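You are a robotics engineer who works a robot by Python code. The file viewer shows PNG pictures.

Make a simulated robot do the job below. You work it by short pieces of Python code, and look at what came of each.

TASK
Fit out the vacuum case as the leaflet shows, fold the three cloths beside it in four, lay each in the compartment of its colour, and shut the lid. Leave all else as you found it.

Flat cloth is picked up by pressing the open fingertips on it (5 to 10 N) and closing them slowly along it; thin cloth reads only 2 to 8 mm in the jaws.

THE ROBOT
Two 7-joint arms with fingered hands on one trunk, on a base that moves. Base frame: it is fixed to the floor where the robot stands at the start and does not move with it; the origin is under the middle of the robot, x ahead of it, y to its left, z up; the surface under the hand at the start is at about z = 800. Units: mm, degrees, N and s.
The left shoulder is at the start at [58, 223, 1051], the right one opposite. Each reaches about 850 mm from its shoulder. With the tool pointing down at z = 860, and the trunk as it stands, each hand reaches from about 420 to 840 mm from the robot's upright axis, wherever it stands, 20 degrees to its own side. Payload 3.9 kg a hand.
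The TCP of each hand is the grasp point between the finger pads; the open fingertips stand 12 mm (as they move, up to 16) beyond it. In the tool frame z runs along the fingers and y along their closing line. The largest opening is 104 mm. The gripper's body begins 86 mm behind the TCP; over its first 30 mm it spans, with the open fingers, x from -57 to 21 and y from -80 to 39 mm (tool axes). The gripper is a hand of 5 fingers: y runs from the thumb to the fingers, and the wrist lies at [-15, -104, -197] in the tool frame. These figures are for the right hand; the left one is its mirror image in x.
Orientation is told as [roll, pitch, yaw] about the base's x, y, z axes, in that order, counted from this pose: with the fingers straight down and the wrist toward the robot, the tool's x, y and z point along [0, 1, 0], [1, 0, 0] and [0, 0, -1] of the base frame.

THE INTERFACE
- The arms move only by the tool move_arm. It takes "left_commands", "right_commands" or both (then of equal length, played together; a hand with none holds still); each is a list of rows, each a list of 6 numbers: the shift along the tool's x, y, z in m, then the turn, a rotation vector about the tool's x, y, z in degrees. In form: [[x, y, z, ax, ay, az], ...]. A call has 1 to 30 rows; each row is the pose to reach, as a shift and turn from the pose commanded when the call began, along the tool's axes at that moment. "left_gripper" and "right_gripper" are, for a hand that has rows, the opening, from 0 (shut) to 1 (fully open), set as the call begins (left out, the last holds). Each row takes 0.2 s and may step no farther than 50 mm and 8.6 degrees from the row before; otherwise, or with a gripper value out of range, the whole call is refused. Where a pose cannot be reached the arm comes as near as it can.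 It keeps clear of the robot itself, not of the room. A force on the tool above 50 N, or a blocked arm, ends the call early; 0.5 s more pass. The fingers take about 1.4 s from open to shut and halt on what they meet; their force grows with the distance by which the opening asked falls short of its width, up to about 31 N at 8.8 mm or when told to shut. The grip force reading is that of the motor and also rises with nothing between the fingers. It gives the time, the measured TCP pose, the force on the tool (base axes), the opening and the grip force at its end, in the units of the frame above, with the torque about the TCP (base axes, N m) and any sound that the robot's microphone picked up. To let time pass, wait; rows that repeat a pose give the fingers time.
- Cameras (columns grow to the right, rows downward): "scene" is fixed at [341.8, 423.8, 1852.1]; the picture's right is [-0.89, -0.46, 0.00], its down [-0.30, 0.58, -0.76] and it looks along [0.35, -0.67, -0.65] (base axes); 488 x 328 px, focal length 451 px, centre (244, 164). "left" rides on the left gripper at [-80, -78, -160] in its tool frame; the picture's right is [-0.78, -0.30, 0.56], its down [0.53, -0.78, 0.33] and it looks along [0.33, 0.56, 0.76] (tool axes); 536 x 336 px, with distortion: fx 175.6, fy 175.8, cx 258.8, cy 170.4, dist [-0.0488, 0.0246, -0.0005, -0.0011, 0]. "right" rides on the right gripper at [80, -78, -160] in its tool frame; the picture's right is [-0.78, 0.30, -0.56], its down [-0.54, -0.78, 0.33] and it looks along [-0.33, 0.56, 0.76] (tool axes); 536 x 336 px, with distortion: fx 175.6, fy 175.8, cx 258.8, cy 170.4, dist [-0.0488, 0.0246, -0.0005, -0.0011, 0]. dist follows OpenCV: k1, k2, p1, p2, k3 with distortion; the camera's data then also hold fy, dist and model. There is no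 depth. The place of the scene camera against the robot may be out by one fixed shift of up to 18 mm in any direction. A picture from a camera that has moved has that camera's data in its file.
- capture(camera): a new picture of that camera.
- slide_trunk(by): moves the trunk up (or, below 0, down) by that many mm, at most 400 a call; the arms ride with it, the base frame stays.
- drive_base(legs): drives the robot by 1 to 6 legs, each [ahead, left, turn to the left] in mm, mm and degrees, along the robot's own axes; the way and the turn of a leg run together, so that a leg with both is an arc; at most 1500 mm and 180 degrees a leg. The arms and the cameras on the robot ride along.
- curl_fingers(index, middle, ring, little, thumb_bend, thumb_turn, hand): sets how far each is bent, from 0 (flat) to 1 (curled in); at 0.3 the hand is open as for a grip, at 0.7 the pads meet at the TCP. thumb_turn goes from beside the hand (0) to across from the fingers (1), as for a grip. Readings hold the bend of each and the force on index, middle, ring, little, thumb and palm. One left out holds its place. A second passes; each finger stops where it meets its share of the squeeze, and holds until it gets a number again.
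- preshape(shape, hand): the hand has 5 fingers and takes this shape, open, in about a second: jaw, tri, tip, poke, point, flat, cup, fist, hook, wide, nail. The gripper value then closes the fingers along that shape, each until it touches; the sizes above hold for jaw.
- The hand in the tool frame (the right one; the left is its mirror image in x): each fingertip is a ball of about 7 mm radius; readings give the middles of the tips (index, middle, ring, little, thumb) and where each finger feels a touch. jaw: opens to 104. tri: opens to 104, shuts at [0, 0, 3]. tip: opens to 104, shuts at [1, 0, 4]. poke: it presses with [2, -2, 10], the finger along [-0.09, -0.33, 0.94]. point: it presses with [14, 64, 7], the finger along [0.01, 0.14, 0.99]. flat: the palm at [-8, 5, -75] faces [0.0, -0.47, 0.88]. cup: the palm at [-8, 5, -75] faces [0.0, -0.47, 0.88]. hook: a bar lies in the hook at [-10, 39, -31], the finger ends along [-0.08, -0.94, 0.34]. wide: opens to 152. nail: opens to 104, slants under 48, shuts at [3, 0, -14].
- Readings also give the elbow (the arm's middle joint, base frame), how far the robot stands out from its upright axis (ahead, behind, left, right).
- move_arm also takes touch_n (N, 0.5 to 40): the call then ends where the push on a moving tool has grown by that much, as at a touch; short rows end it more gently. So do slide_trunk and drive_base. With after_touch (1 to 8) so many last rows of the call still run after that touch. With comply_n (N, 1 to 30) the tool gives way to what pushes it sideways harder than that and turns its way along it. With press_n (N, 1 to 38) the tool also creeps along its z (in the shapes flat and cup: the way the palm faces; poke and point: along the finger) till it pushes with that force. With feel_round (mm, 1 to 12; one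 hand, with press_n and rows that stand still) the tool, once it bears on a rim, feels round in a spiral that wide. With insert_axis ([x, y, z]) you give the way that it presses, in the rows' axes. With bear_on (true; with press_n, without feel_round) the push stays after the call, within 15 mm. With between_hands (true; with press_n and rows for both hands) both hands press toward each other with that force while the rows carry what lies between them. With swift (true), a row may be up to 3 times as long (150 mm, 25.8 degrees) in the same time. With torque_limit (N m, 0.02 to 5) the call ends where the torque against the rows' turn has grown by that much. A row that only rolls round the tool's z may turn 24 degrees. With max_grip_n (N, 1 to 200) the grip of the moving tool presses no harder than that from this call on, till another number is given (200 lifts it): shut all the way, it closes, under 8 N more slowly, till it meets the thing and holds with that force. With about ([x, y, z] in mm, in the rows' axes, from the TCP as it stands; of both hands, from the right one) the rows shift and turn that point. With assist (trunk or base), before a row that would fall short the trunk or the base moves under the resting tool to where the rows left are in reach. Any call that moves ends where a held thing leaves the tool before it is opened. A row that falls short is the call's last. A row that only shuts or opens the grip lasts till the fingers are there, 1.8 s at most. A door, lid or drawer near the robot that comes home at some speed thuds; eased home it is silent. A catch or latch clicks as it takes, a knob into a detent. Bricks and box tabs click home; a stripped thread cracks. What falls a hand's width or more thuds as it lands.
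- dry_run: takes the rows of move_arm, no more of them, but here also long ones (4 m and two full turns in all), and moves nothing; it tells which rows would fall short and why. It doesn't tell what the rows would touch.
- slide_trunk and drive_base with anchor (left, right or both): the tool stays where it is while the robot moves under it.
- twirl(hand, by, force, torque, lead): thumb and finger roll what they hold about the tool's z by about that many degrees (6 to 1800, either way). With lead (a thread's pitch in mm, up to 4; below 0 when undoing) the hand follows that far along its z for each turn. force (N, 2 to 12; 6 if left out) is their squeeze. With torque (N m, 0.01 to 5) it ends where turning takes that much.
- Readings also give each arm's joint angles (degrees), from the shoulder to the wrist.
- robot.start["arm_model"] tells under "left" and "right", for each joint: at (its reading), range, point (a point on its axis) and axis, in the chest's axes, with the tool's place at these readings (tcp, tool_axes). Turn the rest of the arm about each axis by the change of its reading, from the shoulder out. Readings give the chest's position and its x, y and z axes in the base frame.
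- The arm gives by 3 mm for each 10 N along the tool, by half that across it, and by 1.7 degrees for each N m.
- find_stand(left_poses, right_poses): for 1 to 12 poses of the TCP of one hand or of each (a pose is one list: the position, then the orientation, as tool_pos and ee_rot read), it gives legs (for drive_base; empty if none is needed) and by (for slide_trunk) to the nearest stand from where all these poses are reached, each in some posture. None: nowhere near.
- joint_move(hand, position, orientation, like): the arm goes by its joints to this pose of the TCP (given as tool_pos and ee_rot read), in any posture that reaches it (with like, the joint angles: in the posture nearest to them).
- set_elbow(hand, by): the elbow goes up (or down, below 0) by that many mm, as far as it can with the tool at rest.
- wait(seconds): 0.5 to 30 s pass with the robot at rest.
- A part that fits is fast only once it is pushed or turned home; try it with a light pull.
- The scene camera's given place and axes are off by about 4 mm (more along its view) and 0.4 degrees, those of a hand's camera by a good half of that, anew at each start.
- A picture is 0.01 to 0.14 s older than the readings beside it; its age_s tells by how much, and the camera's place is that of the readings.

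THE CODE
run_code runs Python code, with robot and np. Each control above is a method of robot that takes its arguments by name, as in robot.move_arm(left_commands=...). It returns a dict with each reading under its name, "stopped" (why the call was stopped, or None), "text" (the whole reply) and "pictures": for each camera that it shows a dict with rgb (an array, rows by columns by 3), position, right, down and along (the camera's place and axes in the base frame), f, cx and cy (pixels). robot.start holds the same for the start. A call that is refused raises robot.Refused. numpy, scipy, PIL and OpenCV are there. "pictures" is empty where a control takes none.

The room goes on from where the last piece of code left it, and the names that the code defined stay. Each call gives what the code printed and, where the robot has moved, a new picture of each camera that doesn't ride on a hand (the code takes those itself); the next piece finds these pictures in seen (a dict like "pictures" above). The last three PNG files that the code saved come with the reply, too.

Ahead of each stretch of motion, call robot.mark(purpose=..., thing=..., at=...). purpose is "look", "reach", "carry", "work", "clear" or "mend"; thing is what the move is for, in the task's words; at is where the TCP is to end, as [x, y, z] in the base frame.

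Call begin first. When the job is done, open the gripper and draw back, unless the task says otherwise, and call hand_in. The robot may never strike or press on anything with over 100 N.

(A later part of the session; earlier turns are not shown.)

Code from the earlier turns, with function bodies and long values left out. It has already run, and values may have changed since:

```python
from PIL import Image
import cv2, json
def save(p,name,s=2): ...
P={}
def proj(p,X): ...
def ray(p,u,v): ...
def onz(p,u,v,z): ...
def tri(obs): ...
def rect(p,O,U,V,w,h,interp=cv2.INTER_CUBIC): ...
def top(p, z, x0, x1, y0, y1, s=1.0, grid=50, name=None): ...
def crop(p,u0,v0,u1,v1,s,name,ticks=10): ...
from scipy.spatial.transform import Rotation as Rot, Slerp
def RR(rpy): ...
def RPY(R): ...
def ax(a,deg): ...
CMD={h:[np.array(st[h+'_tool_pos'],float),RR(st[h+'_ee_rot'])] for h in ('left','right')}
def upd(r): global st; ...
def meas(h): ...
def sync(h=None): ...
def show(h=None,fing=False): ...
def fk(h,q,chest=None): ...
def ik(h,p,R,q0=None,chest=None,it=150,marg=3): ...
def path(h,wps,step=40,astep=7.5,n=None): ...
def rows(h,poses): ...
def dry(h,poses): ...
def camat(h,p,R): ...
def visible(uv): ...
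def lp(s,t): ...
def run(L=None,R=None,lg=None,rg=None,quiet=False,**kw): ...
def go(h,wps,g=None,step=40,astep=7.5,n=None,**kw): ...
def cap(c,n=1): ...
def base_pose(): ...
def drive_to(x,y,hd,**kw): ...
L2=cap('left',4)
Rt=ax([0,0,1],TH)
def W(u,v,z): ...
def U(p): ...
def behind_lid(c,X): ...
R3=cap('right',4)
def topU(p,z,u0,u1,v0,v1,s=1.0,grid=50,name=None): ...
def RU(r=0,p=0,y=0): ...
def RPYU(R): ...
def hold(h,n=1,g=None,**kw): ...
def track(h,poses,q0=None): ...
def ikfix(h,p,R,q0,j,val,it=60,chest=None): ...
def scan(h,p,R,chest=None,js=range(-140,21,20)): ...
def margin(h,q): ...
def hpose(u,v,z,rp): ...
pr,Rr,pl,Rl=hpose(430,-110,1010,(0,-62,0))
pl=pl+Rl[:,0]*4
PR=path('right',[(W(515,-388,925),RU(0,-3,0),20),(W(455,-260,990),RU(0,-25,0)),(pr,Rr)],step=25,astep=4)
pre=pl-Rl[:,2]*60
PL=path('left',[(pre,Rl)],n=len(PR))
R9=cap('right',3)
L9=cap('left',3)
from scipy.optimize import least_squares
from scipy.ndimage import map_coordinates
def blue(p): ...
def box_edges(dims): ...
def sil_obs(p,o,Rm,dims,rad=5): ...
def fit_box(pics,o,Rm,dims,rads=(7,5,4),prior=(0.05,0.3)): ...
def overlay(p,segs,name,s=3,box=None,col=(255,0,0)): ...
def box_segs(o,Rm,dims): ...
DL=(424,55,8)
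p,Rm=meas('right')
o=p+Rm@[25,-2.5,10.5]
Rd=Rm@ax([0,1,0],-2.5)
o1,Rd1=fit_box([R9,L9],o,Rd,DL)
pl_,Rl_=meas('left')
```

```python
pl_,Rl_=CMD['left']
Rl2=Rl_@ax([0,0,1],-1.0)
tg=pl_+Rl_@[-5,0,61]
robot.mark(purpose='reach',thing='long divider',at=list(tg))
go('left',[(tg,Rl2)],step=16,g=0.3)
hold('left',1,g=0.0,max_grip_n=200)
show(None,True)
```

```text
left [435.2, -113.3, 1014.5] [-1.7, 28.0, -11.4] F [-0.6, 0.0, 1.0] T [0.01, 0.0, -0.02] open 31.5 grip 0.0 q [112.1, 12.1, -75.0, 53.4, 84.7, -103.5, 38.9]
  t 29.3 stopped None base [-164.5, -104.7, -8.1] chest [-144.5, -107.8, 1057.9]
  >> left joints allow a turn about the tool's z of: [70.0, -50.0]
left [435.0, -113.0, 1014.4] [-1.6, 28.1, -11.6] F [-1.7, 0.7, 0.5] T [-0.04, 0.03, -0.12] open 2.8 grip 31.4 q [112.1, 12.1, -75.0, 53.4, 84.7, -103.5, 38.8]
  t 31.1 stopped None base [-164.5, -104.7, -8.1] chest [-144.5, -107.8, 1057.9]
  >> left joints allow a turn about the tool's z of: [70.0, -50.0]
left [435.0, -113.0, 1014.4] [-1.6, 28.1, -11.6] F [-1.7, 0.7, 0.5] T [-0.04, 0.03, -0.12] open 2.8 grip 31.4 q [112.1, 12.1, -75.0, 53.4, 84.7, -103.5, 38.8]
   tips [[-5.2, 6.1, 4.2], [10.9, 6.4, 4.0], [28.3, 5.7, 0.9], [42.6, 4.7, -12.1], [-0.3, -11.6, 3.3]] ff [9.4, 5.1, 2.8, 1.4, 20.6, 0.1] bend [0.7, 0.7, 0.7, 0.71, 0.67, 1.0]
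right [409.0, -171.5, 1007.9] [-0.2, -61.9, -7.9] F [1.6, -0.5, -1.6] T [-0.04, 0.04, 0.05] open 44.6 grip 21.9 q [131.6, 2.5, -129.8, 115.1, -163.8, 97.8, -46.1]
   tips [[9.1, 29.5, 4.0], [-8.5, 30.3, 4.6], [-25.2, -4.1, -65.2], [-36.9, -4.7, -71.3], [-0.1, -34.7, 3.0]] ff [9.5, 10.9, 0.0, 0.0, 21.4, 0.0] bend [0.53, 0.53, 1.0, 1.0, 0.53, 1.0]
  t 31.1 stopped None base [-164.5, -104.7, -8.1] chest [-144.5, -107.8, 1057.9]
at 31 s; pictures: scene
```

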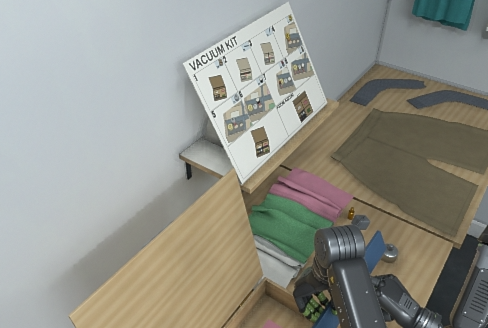

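```python
pr,Rr=CMD['right']
robot.mark(purpose='clear',thing='long divider',at=list(pr-Rr[:,2]*35))
run(R=[(pr,Rr)]*3+[(pr-Rr[:,2]*d,Rr) for d in(12,28)],rg=0.75)
show('left',True)
view=(W(500,-300,960),RU(20,-15,10))
PR=path('right',[(W(400,-190,1045),RU(3,-50,3)),(W(430,-300,1040),RU(12,-28,8))],step=30,astep=5)
print(dry('right',PR).split('\n')[0])
hov=(W(481,136,945),RU(0,0,0))
PL=path('left',[hov],n=len(PR)+3)
print(dry('left',PL).split('\n')[0])
robot.mark(purpose='carry',thing='long divider',at=list(hov[0]))
run(L=[tuple(CMD['left'])]*2+PL,R=PR)
R10=cap('right',4); L10=cap('left',4); save(R10,'a.png',3); save(L10,'b.png',3)
```

```text
right [384.4, -167.2, 1019.4] [0.0, -61.9, -8.1] F [-0.9, -0.3, -0.5] T [0.01, -0.01, -0.01] open 78.2 grip 0.1 q [133.9, 2.8, -127.4, 119.7, -161.4, 101.1, -46.6]
  t 33.6 stopped None base [-164.5, -104.7, -8.1] chest [-144.6, -107.8, 1057.9]
  >> right joints allow a turn about the tool's z of: [290.0, -20.0]
left [435.9, -112.6, 1012.1] [-1.6, 28.0, -11.4] F [-0.1, -0.2, 0.0] T [0.08, 0.0, 0.03] open 0.6 grip 30.4 q [112.0, 12.1, -75.0, 53.4, 84.6, -103.4, 38.9]
   tips [[-6.0, 8.7, 3.9], [11.1, 5.2, 3.6], [28.6, 2.2, 0.5], [42.0, 2.9, -13.3], [-1.8, -9.4, 2.1]] ff [20.1, 8.1, 1.9, 0.1, 29.4, 0.1] bend [0.68, 0.7, 0.71, 0.72, 0.67, 1.0]
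  t 33.6 stopped None base [-164.5, -104.7, -8.1] chest [-144.6, -107.8, 1057.9]
every row is in reach
every row is in reach
left [495.3, 65.2, 944.6] [0.1, -0.1, -8.3] F [-0.5, -0.9, 1.6] T [0.06, 0.0, -0.02] open 0.5 grip 31.1 q [100.9, 48.3, -75.6, 89.4, 66.7, -76.8, 40.5]
right [381.8, -360.1, 1036.6] [12.0, -28.0, -0.2] F [-0.1, -0.1, 0.2] T [0.01, -0.01, 0.03] open 78.3 grip 0.1 q [143.7, 55.8, -123.8, 117.0, -125.1, 37.6, -101.2]
  t 36.9 stopped None base [-164.5, -104.7, -8.1] chest [-145.9, -106.8, 1057.3]
  >> left joints allow a turn about the tool's z of: [100.0, -120.0] | right joints allow a turn about the tool's z of: [330.0, -20.0]
at 37 s; pictures: scene, a.png, b.png
```

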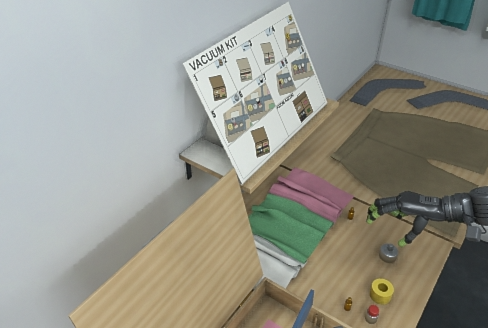

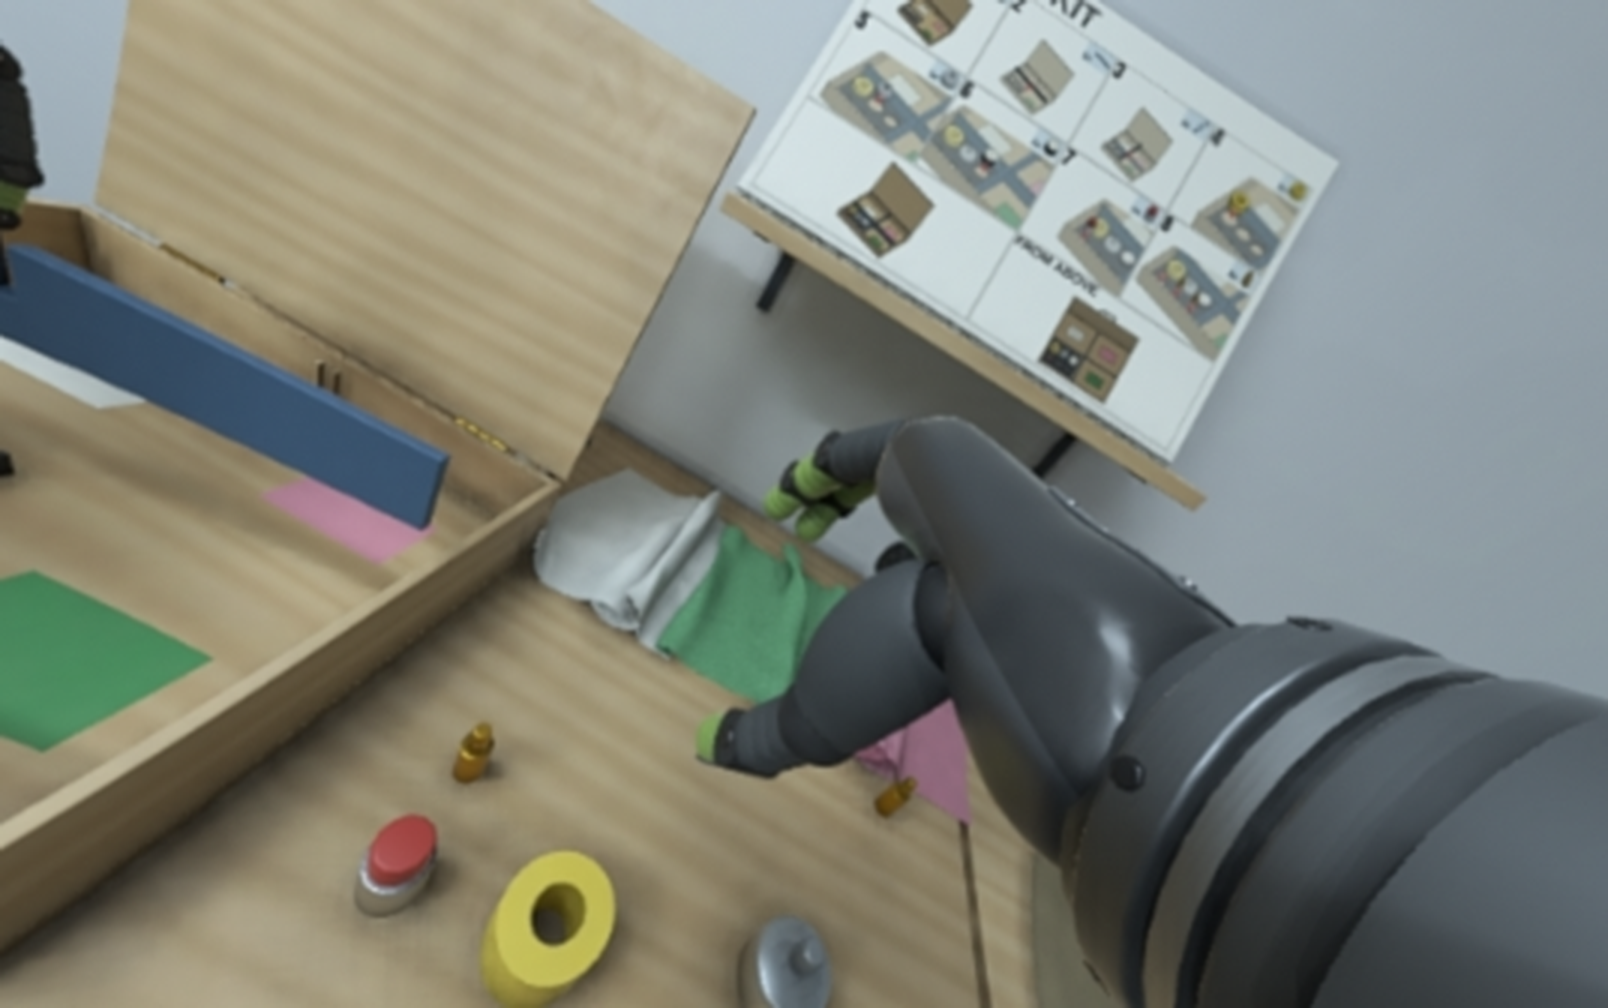

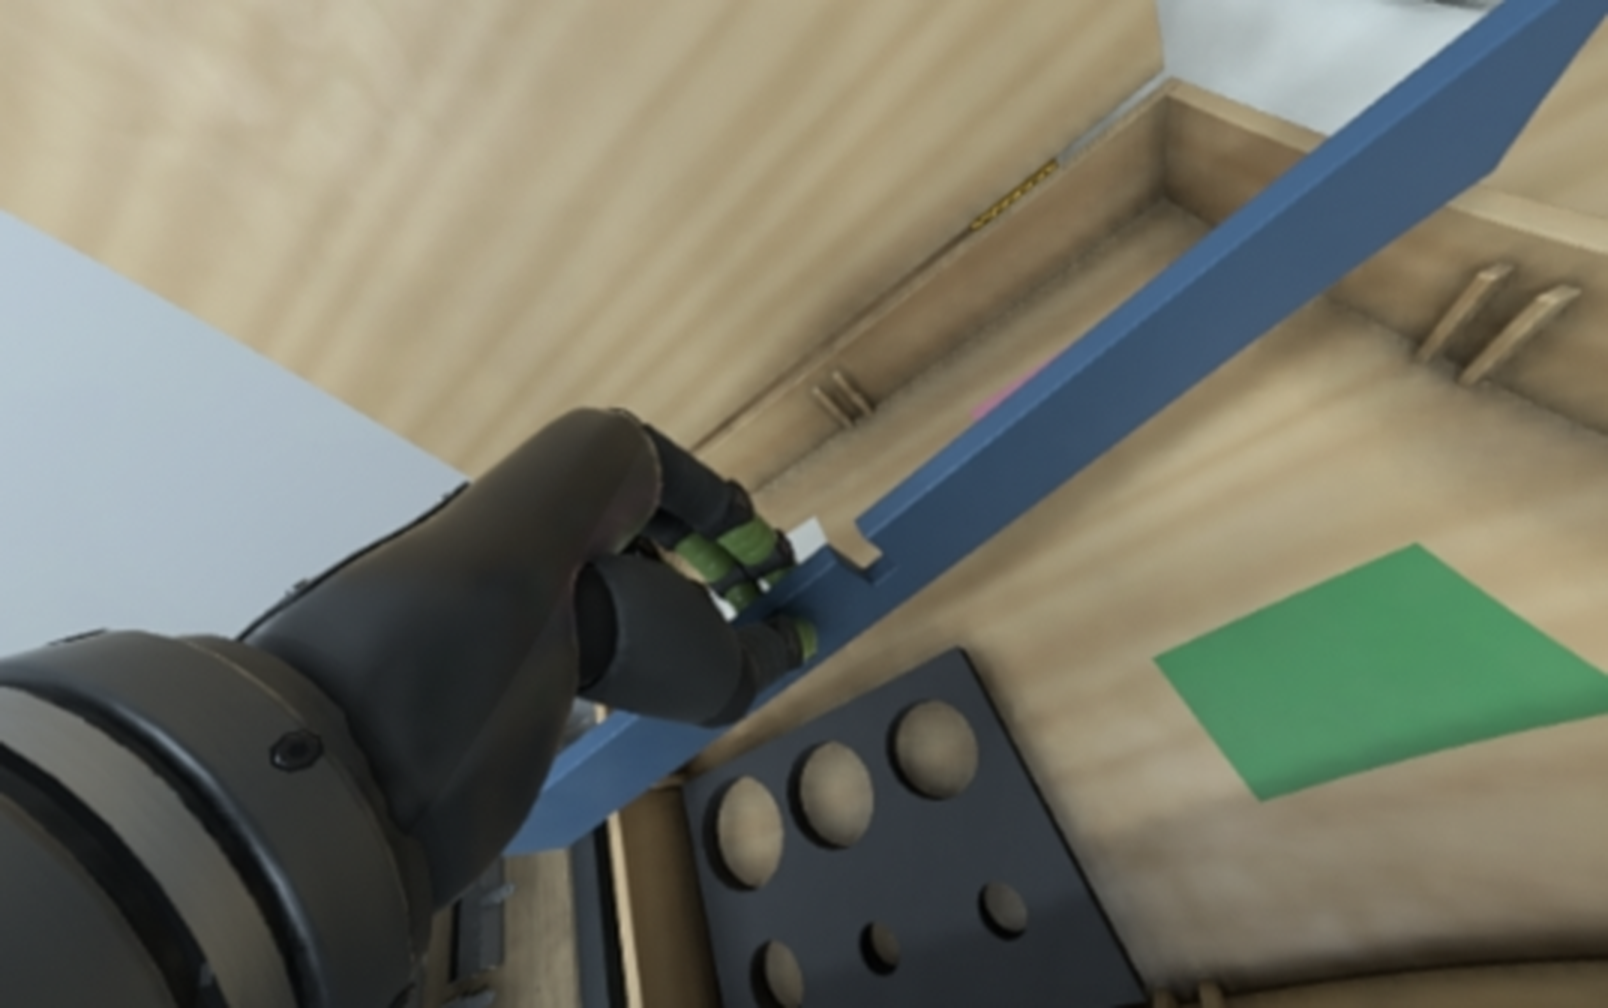

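```python
def corr(p,x):
    """x: 6 params in camera frame (mm, deg)"""
    q=dict(p); M=np.array([p['right'],p['down'],p['along']]).T
    q['position']=p['position']+M@x[:3]; M2=M@Rot.from_rotvec(np.radians(x[3:6])).as_matrix()
    q['right'],q['down'],q['along']=M2.T; return q
def chroma(p,kind):
    a=p['rgb'].astype(float); r,g,b=a[...,0],a[...,1],a[...,2]; s=r+g+b+10
    return {'white':b-0.75*r,'pink':(r+b)/2-g+ (b-g)*.5,'green':g-r}[kind]
def edge_obs(p,F,a,b,inside,rad,step=6,minc=15,marg=5):
    out=[]; Ln=np.linalg.norm(b-a); t=(b-a)/Ln; H,Wd=F.shape
    for s in np.arange(marg,Ln-marg+.1,step):
        X=a+t*s; uv=proj(p,X)
        if np.isnan(uv).any() or not(rad+1<uv[0]<Wd-2-rad and rad+1<uv[1]<H-2-rad): continue
        d=proj(p,X+t)-uv; d/=np.linalg.norm(d); n=np.array([-d[1],d[0]])
        if (proj(p,X+(inside-X)*.02)-uv)@n>0: n=-n
        ss=np.arange(-rad,rad+.01,.25); q=uv+ss[:,None]*n
        f=map_coordinates(F,[q[:,1],q[:,0]],order=1)
        col=np.stack([map_coordinates(p['rgb'][...,k].astype(float),[q[:,1],q[:,0]],order=1) for k in range(3)],-1)
        o=col[-1]
        if not(o[0]>o[1]>o[2] and o[0]>70 and o[0]-o[2]>12) or col.mean(1).min()<55: continue
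        fi,fo=f[:2].mean(),f[-2:].mean()
        if fi-fo<minc: continue
        w=np.clip((f-fo)/(fi-fo),0,1)
        if np.abs(np.diff(w)).sum()>1.4: continue
        k=np.argmax(w<.5); e=ss[k-1]+.25*(w[k-1]-.5)/(w[k-1]-w[k]+1e-9)
        if abs(e)>rad-1.5: continue
        out.append((s/Ln,uv+n*e,n))
    return out
# case frame: centre c=(u,v), yaw; marks at (+-du, +-dv), half sizes hu,hv, floor z
cp=np.array([482,96,0,808.,  82,109, 30.5,50.5])
def cframe(cp): return W(cp[0],cp[1],0),Rt@ax([0,0,1],cp[2])
def mark_edges(cp):
    o,M=cframe(cp); E=[]
    for kind,su,sv in(('white',1,1),('pink',1,-1),('green',-1,-1)):
        c=np.array([su*cp[4],sv*cp[5],cp[3]]); K=[c+[a*cp[6],b*cp[7],0] for a,b in((1,1),(1,-1),(-1,-1),(-1,1))]
        for i in range(4): E.append((kind,o+M@K[i],o+M@K[(i+1)%4],o+M@c))
    return E
P['left']['cam']='left'; P['right']['cam']='right'
ims=[overlay(p,[(a,b) for k,a,b,c in mark_edges(cp)],None,s=1) for p in (P['left'],P['right'],L2,L9,L10,R9,R10,R3)]
Image.fromarray(np.vstack([np.hstack(ims[i:i+2]) for i in(0,2,4,6)])).save('a.png')
```

```text
at 37 s; pictures: a.png
```

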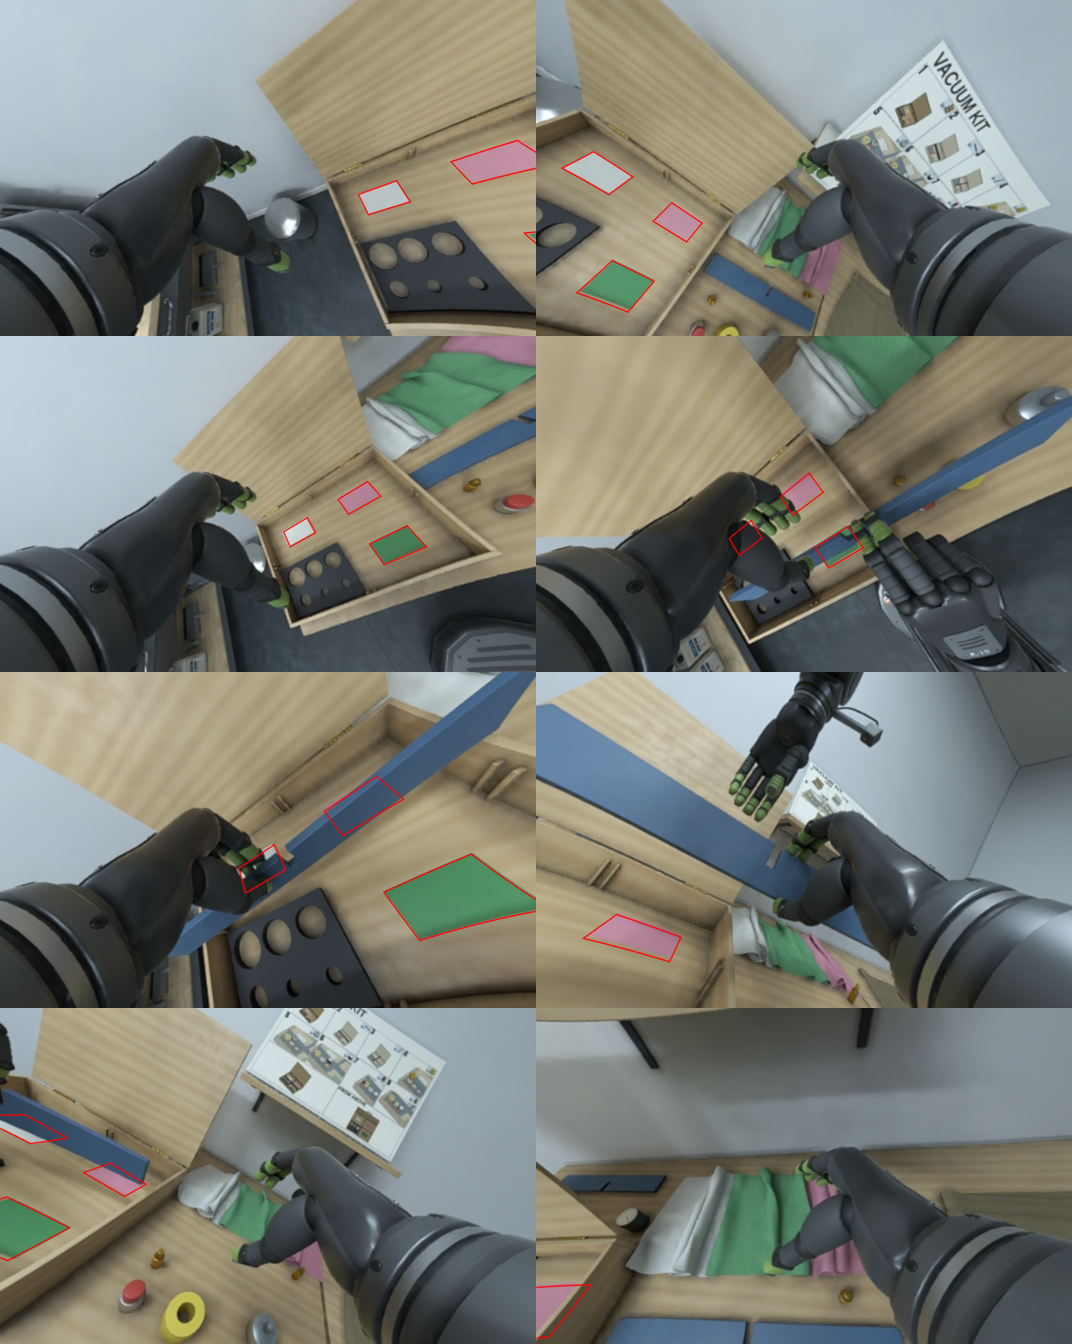

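```python
HE={'left':np.zeros(6),'right':np.zeros(6),'scene':np.zeros(6)}
def C(p): return corr(corr(p,HE[p['cam']]),p.get('dx',np.zeros(6)))
def ba(pics,cp,rads=(6,4,3.5),fixcase=False):
    for rad in rads:
        OB=[]
        for i,p in enumerate(pics):
            pc=C(p); Fs={k:chroma(p,k) for k in('white','pink','green')}
            for j,(k,a,b,c) in enumerate(mark_edges(cp)):
                ob=edge_obs(pc,Fs[k],a,b,c,rad)
                if len(ob)>=2: OB.append((i,j,np.array([o[0] for o in ob]),np.array([o[1] for o in ob]),np.array([o[2] for o in ob])))
        def f(x):
            E=mark_edges(x[:8]); he={'left':x[8:14],'right':x[14:20]}; dx=x[20:].reshape(-1,6)
            cs=[corr(corr(p,he[p['cam']]),dx[i]) for i,p in enumerate(pics)]; r=[]
            for i,j,s,uv,n in OB:
                X=E[j][1]+(E[j][2]-E[j][1])*s[:,None]; r.append(((proj(cs[i],X)-uv)*n).sum(1)/0.4)
            for k in he: r.append(he[k]/[2.5,2.5,3,.3,.3,.3])
            r.append((dx/[.6,.6,.6,.1,.1,.1]).ravel())
            return np.concatenate(r)
        x0=np.r_[cp,HE['left'],HE['right'],np.concatenate([p.get('dx',np.zeros(6)) for p in pics])]
        s=least_squares(f,x0,loss='soft_l1',f_scale=2); cp=s.x[:8]; HE['left']=s.x[8:14]; HE['right']=s.x[14:20]
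        for i,p in enumerate(pics): p['dx']=s.x[20+6*i:26+6*i]
    sd=np.sqrt(np.diag(np.linalg.inv(s.jac.T@s.jac)))
    print('cp',cp.round(2),'sd',sd[:8].round(2)); print('HE',HE['left'].round(2),HE['right'].round(2),'sd',sd[8:20].round(2))
    print('rms px',(np.sqrt(np.mean(s.fun[:-12-6*len(pics)]**2))*.4).round(2),'n',len(s.fun))
    for p in pics: print('  ',p['cam'],p['dx'].round(2))
    return cp
BAP=[P['left'],P['right'],L2,L9,L10,R9,R10,R3]
cp=ba(BAP,cp)
```

```text
cp [4.8171e+02 9.5720e+01 4.1000e-01 8.0837e+02 8.2270e+01 1.0969e+02
 2.9960e+01 5.0020e+01] sd [1.1  1.78 0.14 1.22 0.19 0.24 0.08 0.12]
HE [ 2.62 -0.77  4.82 -0.44  0.26 -0.09] [ 2.88  0.5  -3.74  0.01 -0.09 -0.01] sd [1.6  1.59 1.35 0.14 0.12 0.13 1.78 1.56 1.43 0.12 0.16 0.12]
rms px 0.2 n 724
   left [-0.03 -0.1   0.6   0.02 -0.13 -0.02]
   right [ 0.01 -0.11  0.05 -0.06  0.03 -0.03]
   left [-0.21 -0.23  0.2   0.1  -0.01 -0.02]
   left [ 0.31  0.07 -0.44 -0.01  0.07  0.02]
   left [ 0.07  0.21 -0.17 -0.18  0.08  0.01]
   right [ 0.17  0.2  -0.13 -0.03  0.03  0.  ]
   right [-0.03 -0.23  0.06  0.15 -0.06  0.06]
   right [-0.    0.18 -0.11 -0.04 -0.02 -0.03]
at 37 s; pictures: none, as the robot has not moved
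```

```python
np.set_printoptions(suppress=True,linewidth=160)
def Wc(a,b,z):
    o,M=cframe(cp); return o+M@np.array([a,b,z],float)
def Uc(X):
    o,M=cframe(cp); return M.T@(np.asarray(X)-o)
def Rc(r=0,p=0,y=0): return cframe(cp)[1]@RR([r,p,y])
def plane(p,O,e1,e2,r1,r2,s,name=None,grid=10,lab=20):
    """case-frame plane view: columns along e1 over r1=(a,b), rows along e2 over r2=(a,b)"""
    O,e1,e2=[np.array(x,float) for x in(O,e1,e2)]; M=cframe(cp)[1]
    s1=np.sign(r1[1]-r1[0]); s2=np.sign(r2[1]-r2[0]); w=int(abs(r1[1]-r1[0])*s); h=int(abs(r2[1]-r2[0])*s)
    im=rect(C(p),Wc(*(O+e1*r1[0]+e2*r2[0])),M@e1*s1/s,M@e2*s2/s,w,h).copy(); ov=im.copy()
    g1=range(int(np.ceil(min(r1)/grid)*grid),int(max(r1))+1,grid); g2=range(int(np.ceil(min(r2)/grid)*grid),int(max(r2))+1,grid)
    for x in g1: c=int(round((x-r1[0])*s1*s)); cv2.line(ov,(c,0),(c,h),(255,255,0),1)
    for y in g2: r=int(round((y-r2[0])*s2*s)); cv2.line(ov,(0,r),(w,r),(255,255,0),1)
    im=cv2.addWeighted(ov,0.2,im,0.8,0)
    for x in g1:
        if x%lab==0: cv2.putText(im,str(x),(int((x-r1[0])*s1*s)+2,12),0,0.4,(255,0,0),1)
    for y in g2:
        if y%lab==0: cv2.putText(im,str(y),(2,int((y-r2[0])*s2*s)-2),0,0.4,(255,0,0),1)
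    if name: Image.fromarray(im).save(name)
    return im
def topC(p,z,a0,a1,b0,b1,s,name=None,grid=10,lab=20): return plane(p,[0,0,z],[0,1,0],[1,0,0],(b1,b0),(a1,a0),s,name,grid,lab)
topC(L2,872,-190,190,-245,245,2.7,'a.png')
i1=plane(L10,[0,-214,0],[1,0,0],[0,0,1],(40,-40),(885,800),7,lab=10)
i2=plane(R9,[159,0,0],[0,1,0],[0,0,1],(40,-40),(885,800),7,lab=10)
i3=plane(L10,[159,0,0],[0,1,0],[0,0,1],(40,-40),(885,800),7,lab=10)
i4=plane(R9,[0,-214,0],[1,0,0],[0,0,1],(40,-40),(885,800),7,lab=10)
Image.fromarray(np.vstack([np.hstack([i1,i4]),np.hstack([i2,i3])])).save('b.png')
topC(R10,872,-190,190,-245,245,2.7,'c.png')
```

```text
at 37 s; pictures: a.png, b.png, c.png
```

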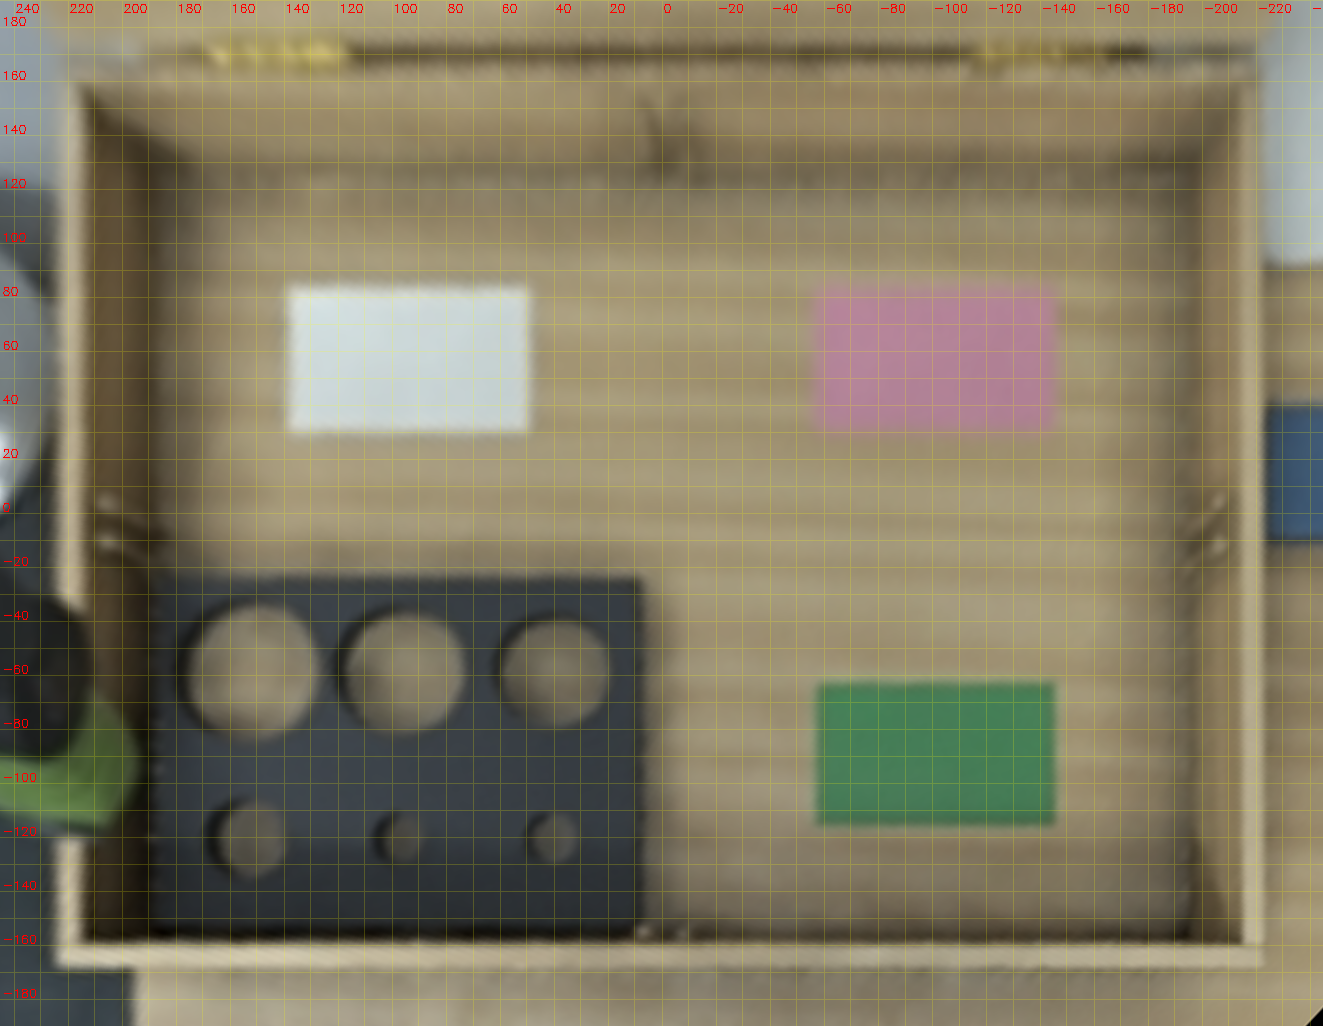

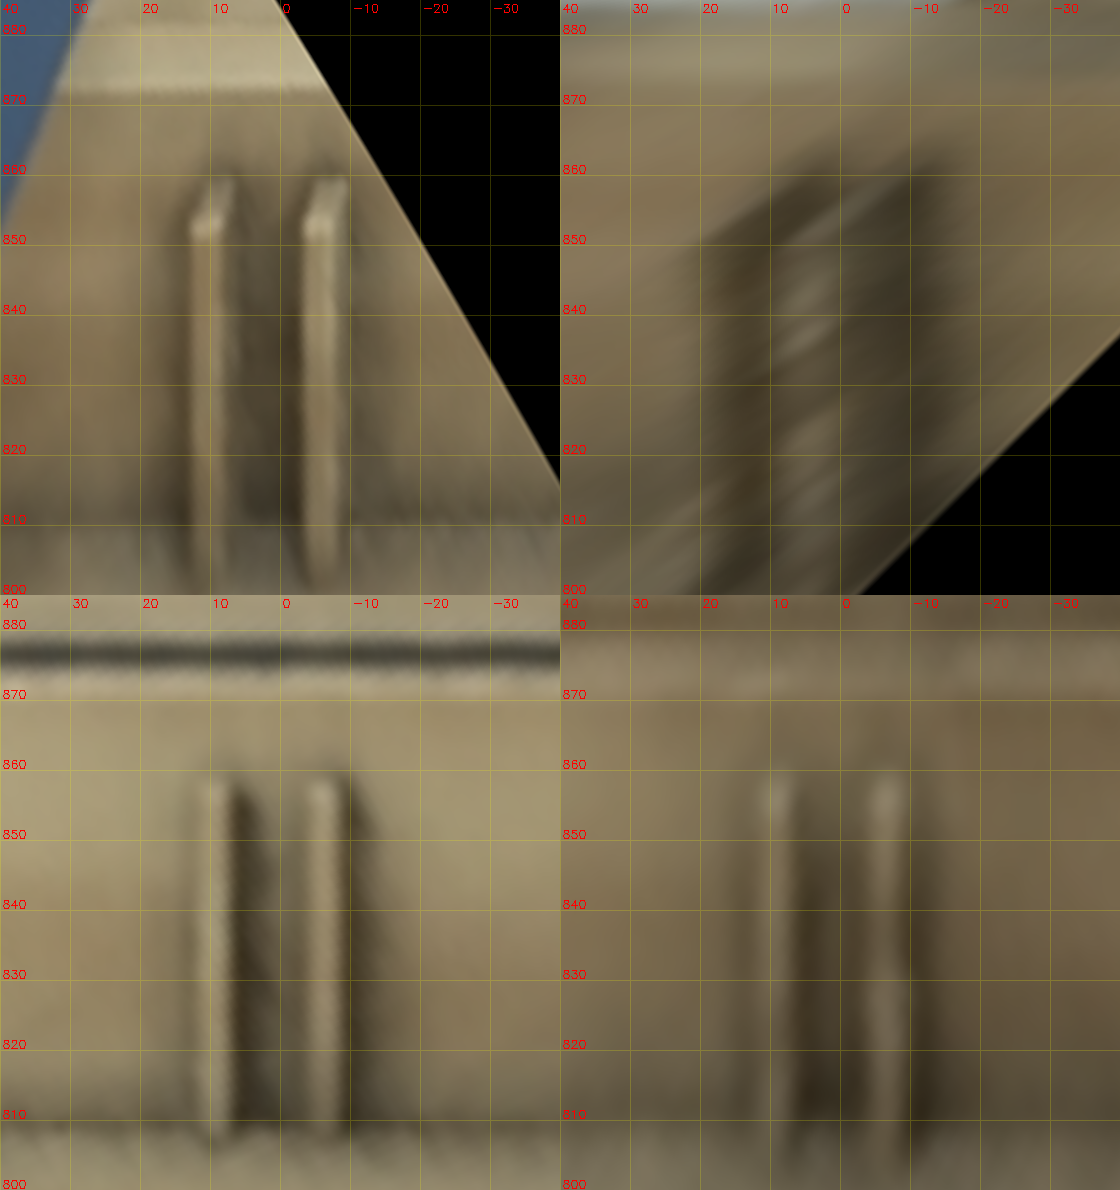

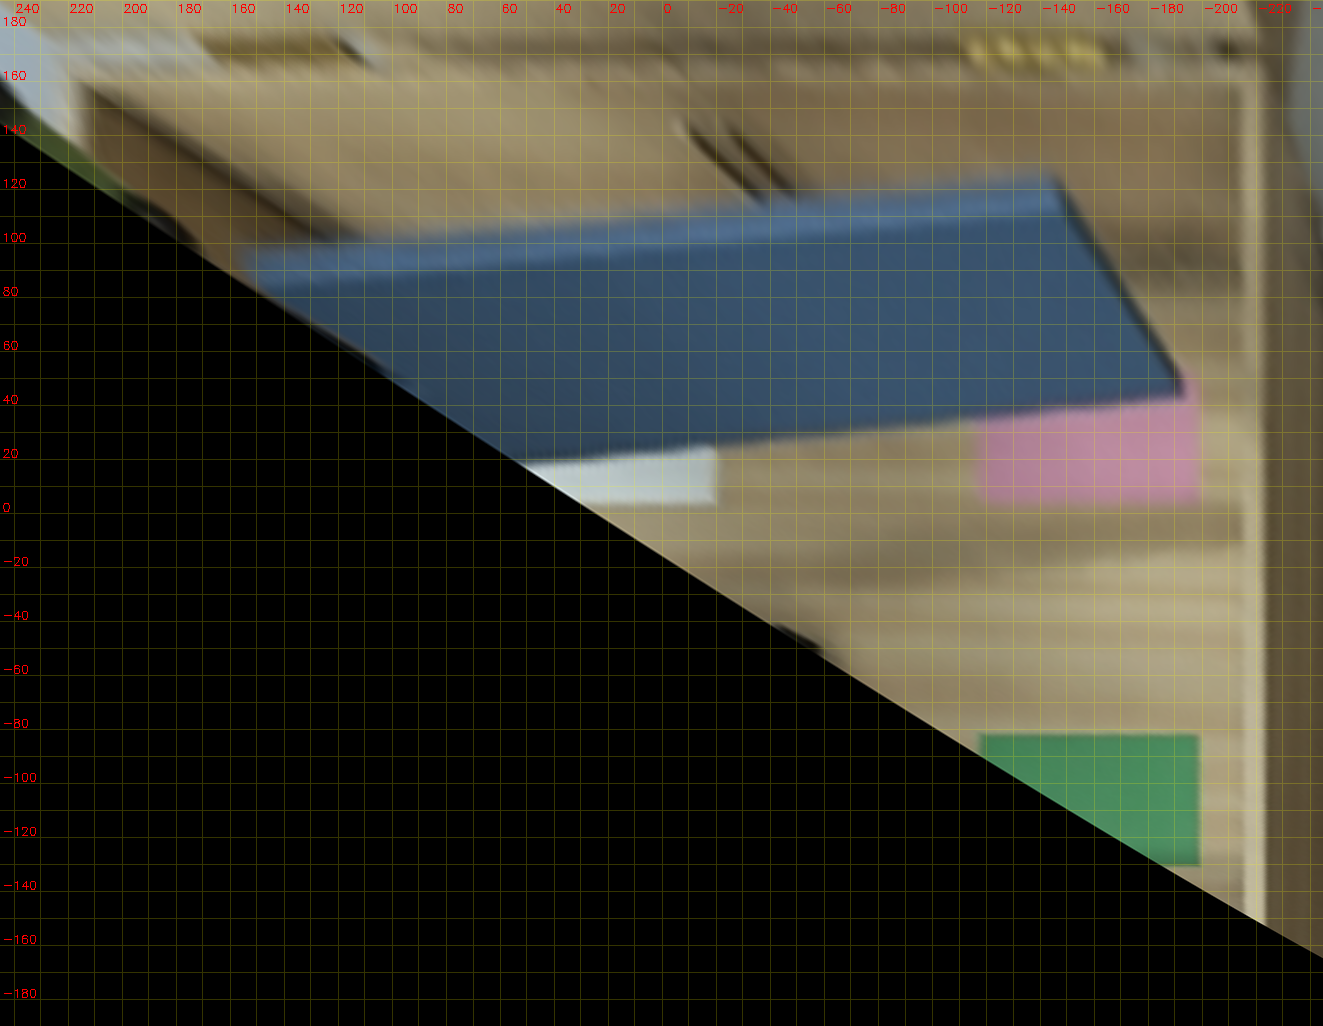

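```python
def divstate(o,Rd,dims):
    M=cframe(cp)[1]; Rr=M.T@Rd
    e=[Uc(o+Rd@[s*dims[0]/2,-dims[1]/2,0]).round(1) for s in(1,-1)]
    print('centre',Uc(o).round(1),'bottom ends',e,'lean(up axis)',(Rr[:,1]).round(3))
pl_,Rl_=meas('left')
DL=(427,55,8)
Rd=Rl_@np.array([[1,0,0],[0,0,1],[0,-1,0.]]); Rd=ax([0,0,1],6)@Rd@ax([0,0,1],0); o=pl_+Rl_@[-37,3,15]
print(Uc(pl_))
o2,Rd2=fit_box([C(L10),C(R10)],o,Rd,DL,rads=(14,10,7,5,4,4),prior=(.02,.05)); divstate(o2,Rd2,DL)
overlay(C(L10),box_segs(o2,Rd2,DL),'a.png'); overlay(C(R10),box_segs(o2,Rd2,DL),'b.png',s=7,box=(0,60,170,190))
```

```text
[ -0.48378899  39.466119   944.6       ]
fit [-2.1   1.74 -1.47  2.51  2.15  1.57] n [128, 96] med res 0.11
centre [ -0.1   3.9 928.1] bottom ends [array([-29.6, 216.1, 907. ]), array([  26.9, -207. ,  894.2])] lean(up axis) [ 0.045 -0.024  0.999]
at 37 s; pictures: a.png, b.png
```

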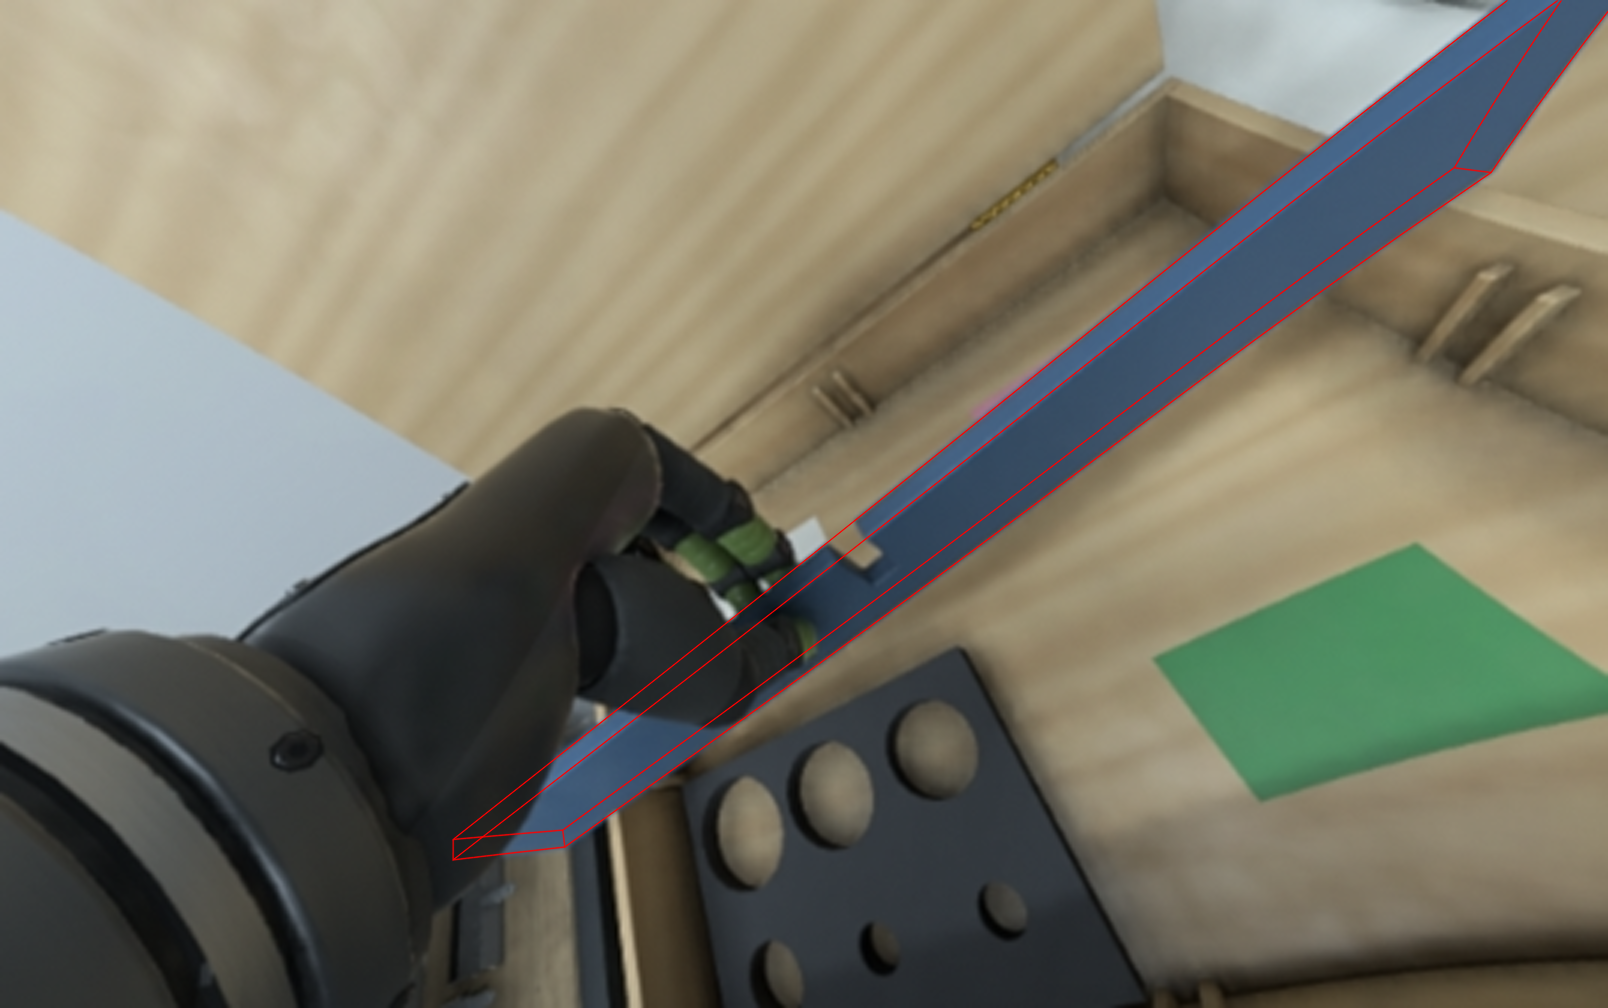

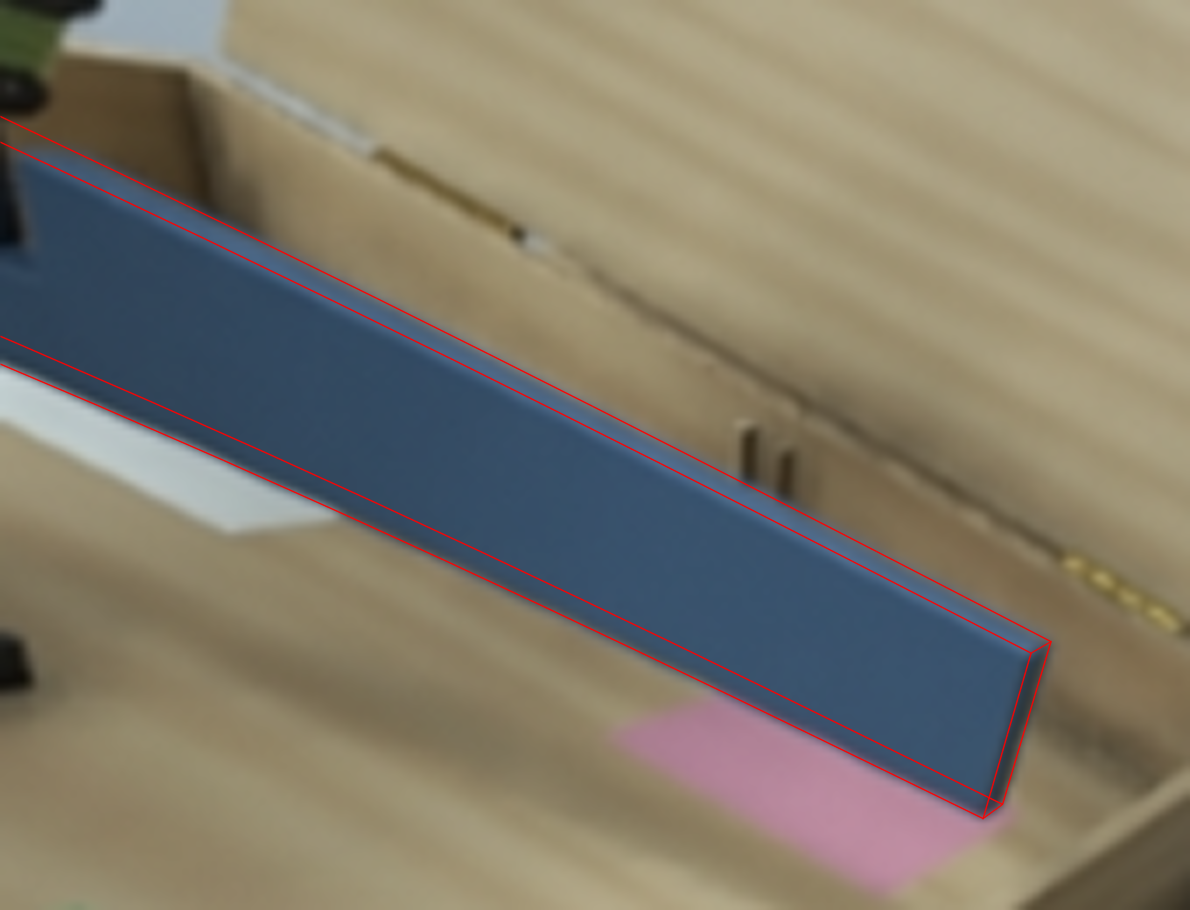

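```python
Mc=cframe(cp)[1]
def retarget(h,o,Rd,ot,Rdt):
    """commanded pose that takes held object (o,Rd) to (ot,Rdt)"""
    pc,Rcm=CMD[h]; dR=Rdt@Rd.T
    return ot+dR@(pc-o),dR@Rcm
def carried(h,o,Rd,old):
    p0,R0_=old; p1,R1=meas(h); dR=R1@R0_.T
    return p1+dR@(o-p0),dR@Rd
RdT=Mc@np.array([[0,0,1],[1,0,0],[0,1,0.]])   # X along +b, Y up, Z along +a
print(np.linalg.det(RdT))
old=meas('left')
tg=retarget('left',o2,Rd2,Wc(0.2,0,878+27.5),RdT)
robot.mark(purpose='carry',thing='long divider',at=list(tg[0]))
go('left',[tg],step=8,astep=2.5)
L11=cap('left',4); R11=cap('right',4)
o3,Rd3=fit_box([C(L11),C(R11)],*carried('left',o2,Rd2,old),DL,rads=(6,4,4),prior=(.02,.05)); divstate(o3,Rd3,DL)
overlay(C(L11),box_segs(o3,Rd3,DL),'a.png')
```

```text
1.0
left [498.1, 62.5, 920.9] [-1.1, -2.6, -15.7] F [0.0, -0.5, -0.2] T [0.08, -0.03, 0.03] open 0.5 grip 31.1 q [96.7, 50.5, -74.6, 90.1, 68.1, -68.8, 33.4]
  t 38.1 stopped None base [-164.5, -104.7, -8.1] chest [-145.8, -106.8, 1057.3]
  >> left joints allow a turn about the tool's z of: [90.0, -130.0]
fit [ 3.41 -2.05 -3.95  0.77 -0.04 -0.62] n [131, 124] med res 0.2
centre [  2.7  -0.1 901.2] bottom ends [array([  1.7, 213.1, 872. ]), array([   3. , -213.8,  875.4])] lean(up axis) [0.015 0.008 1.   ]
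at 38 s; pictures: scene, a.png
```

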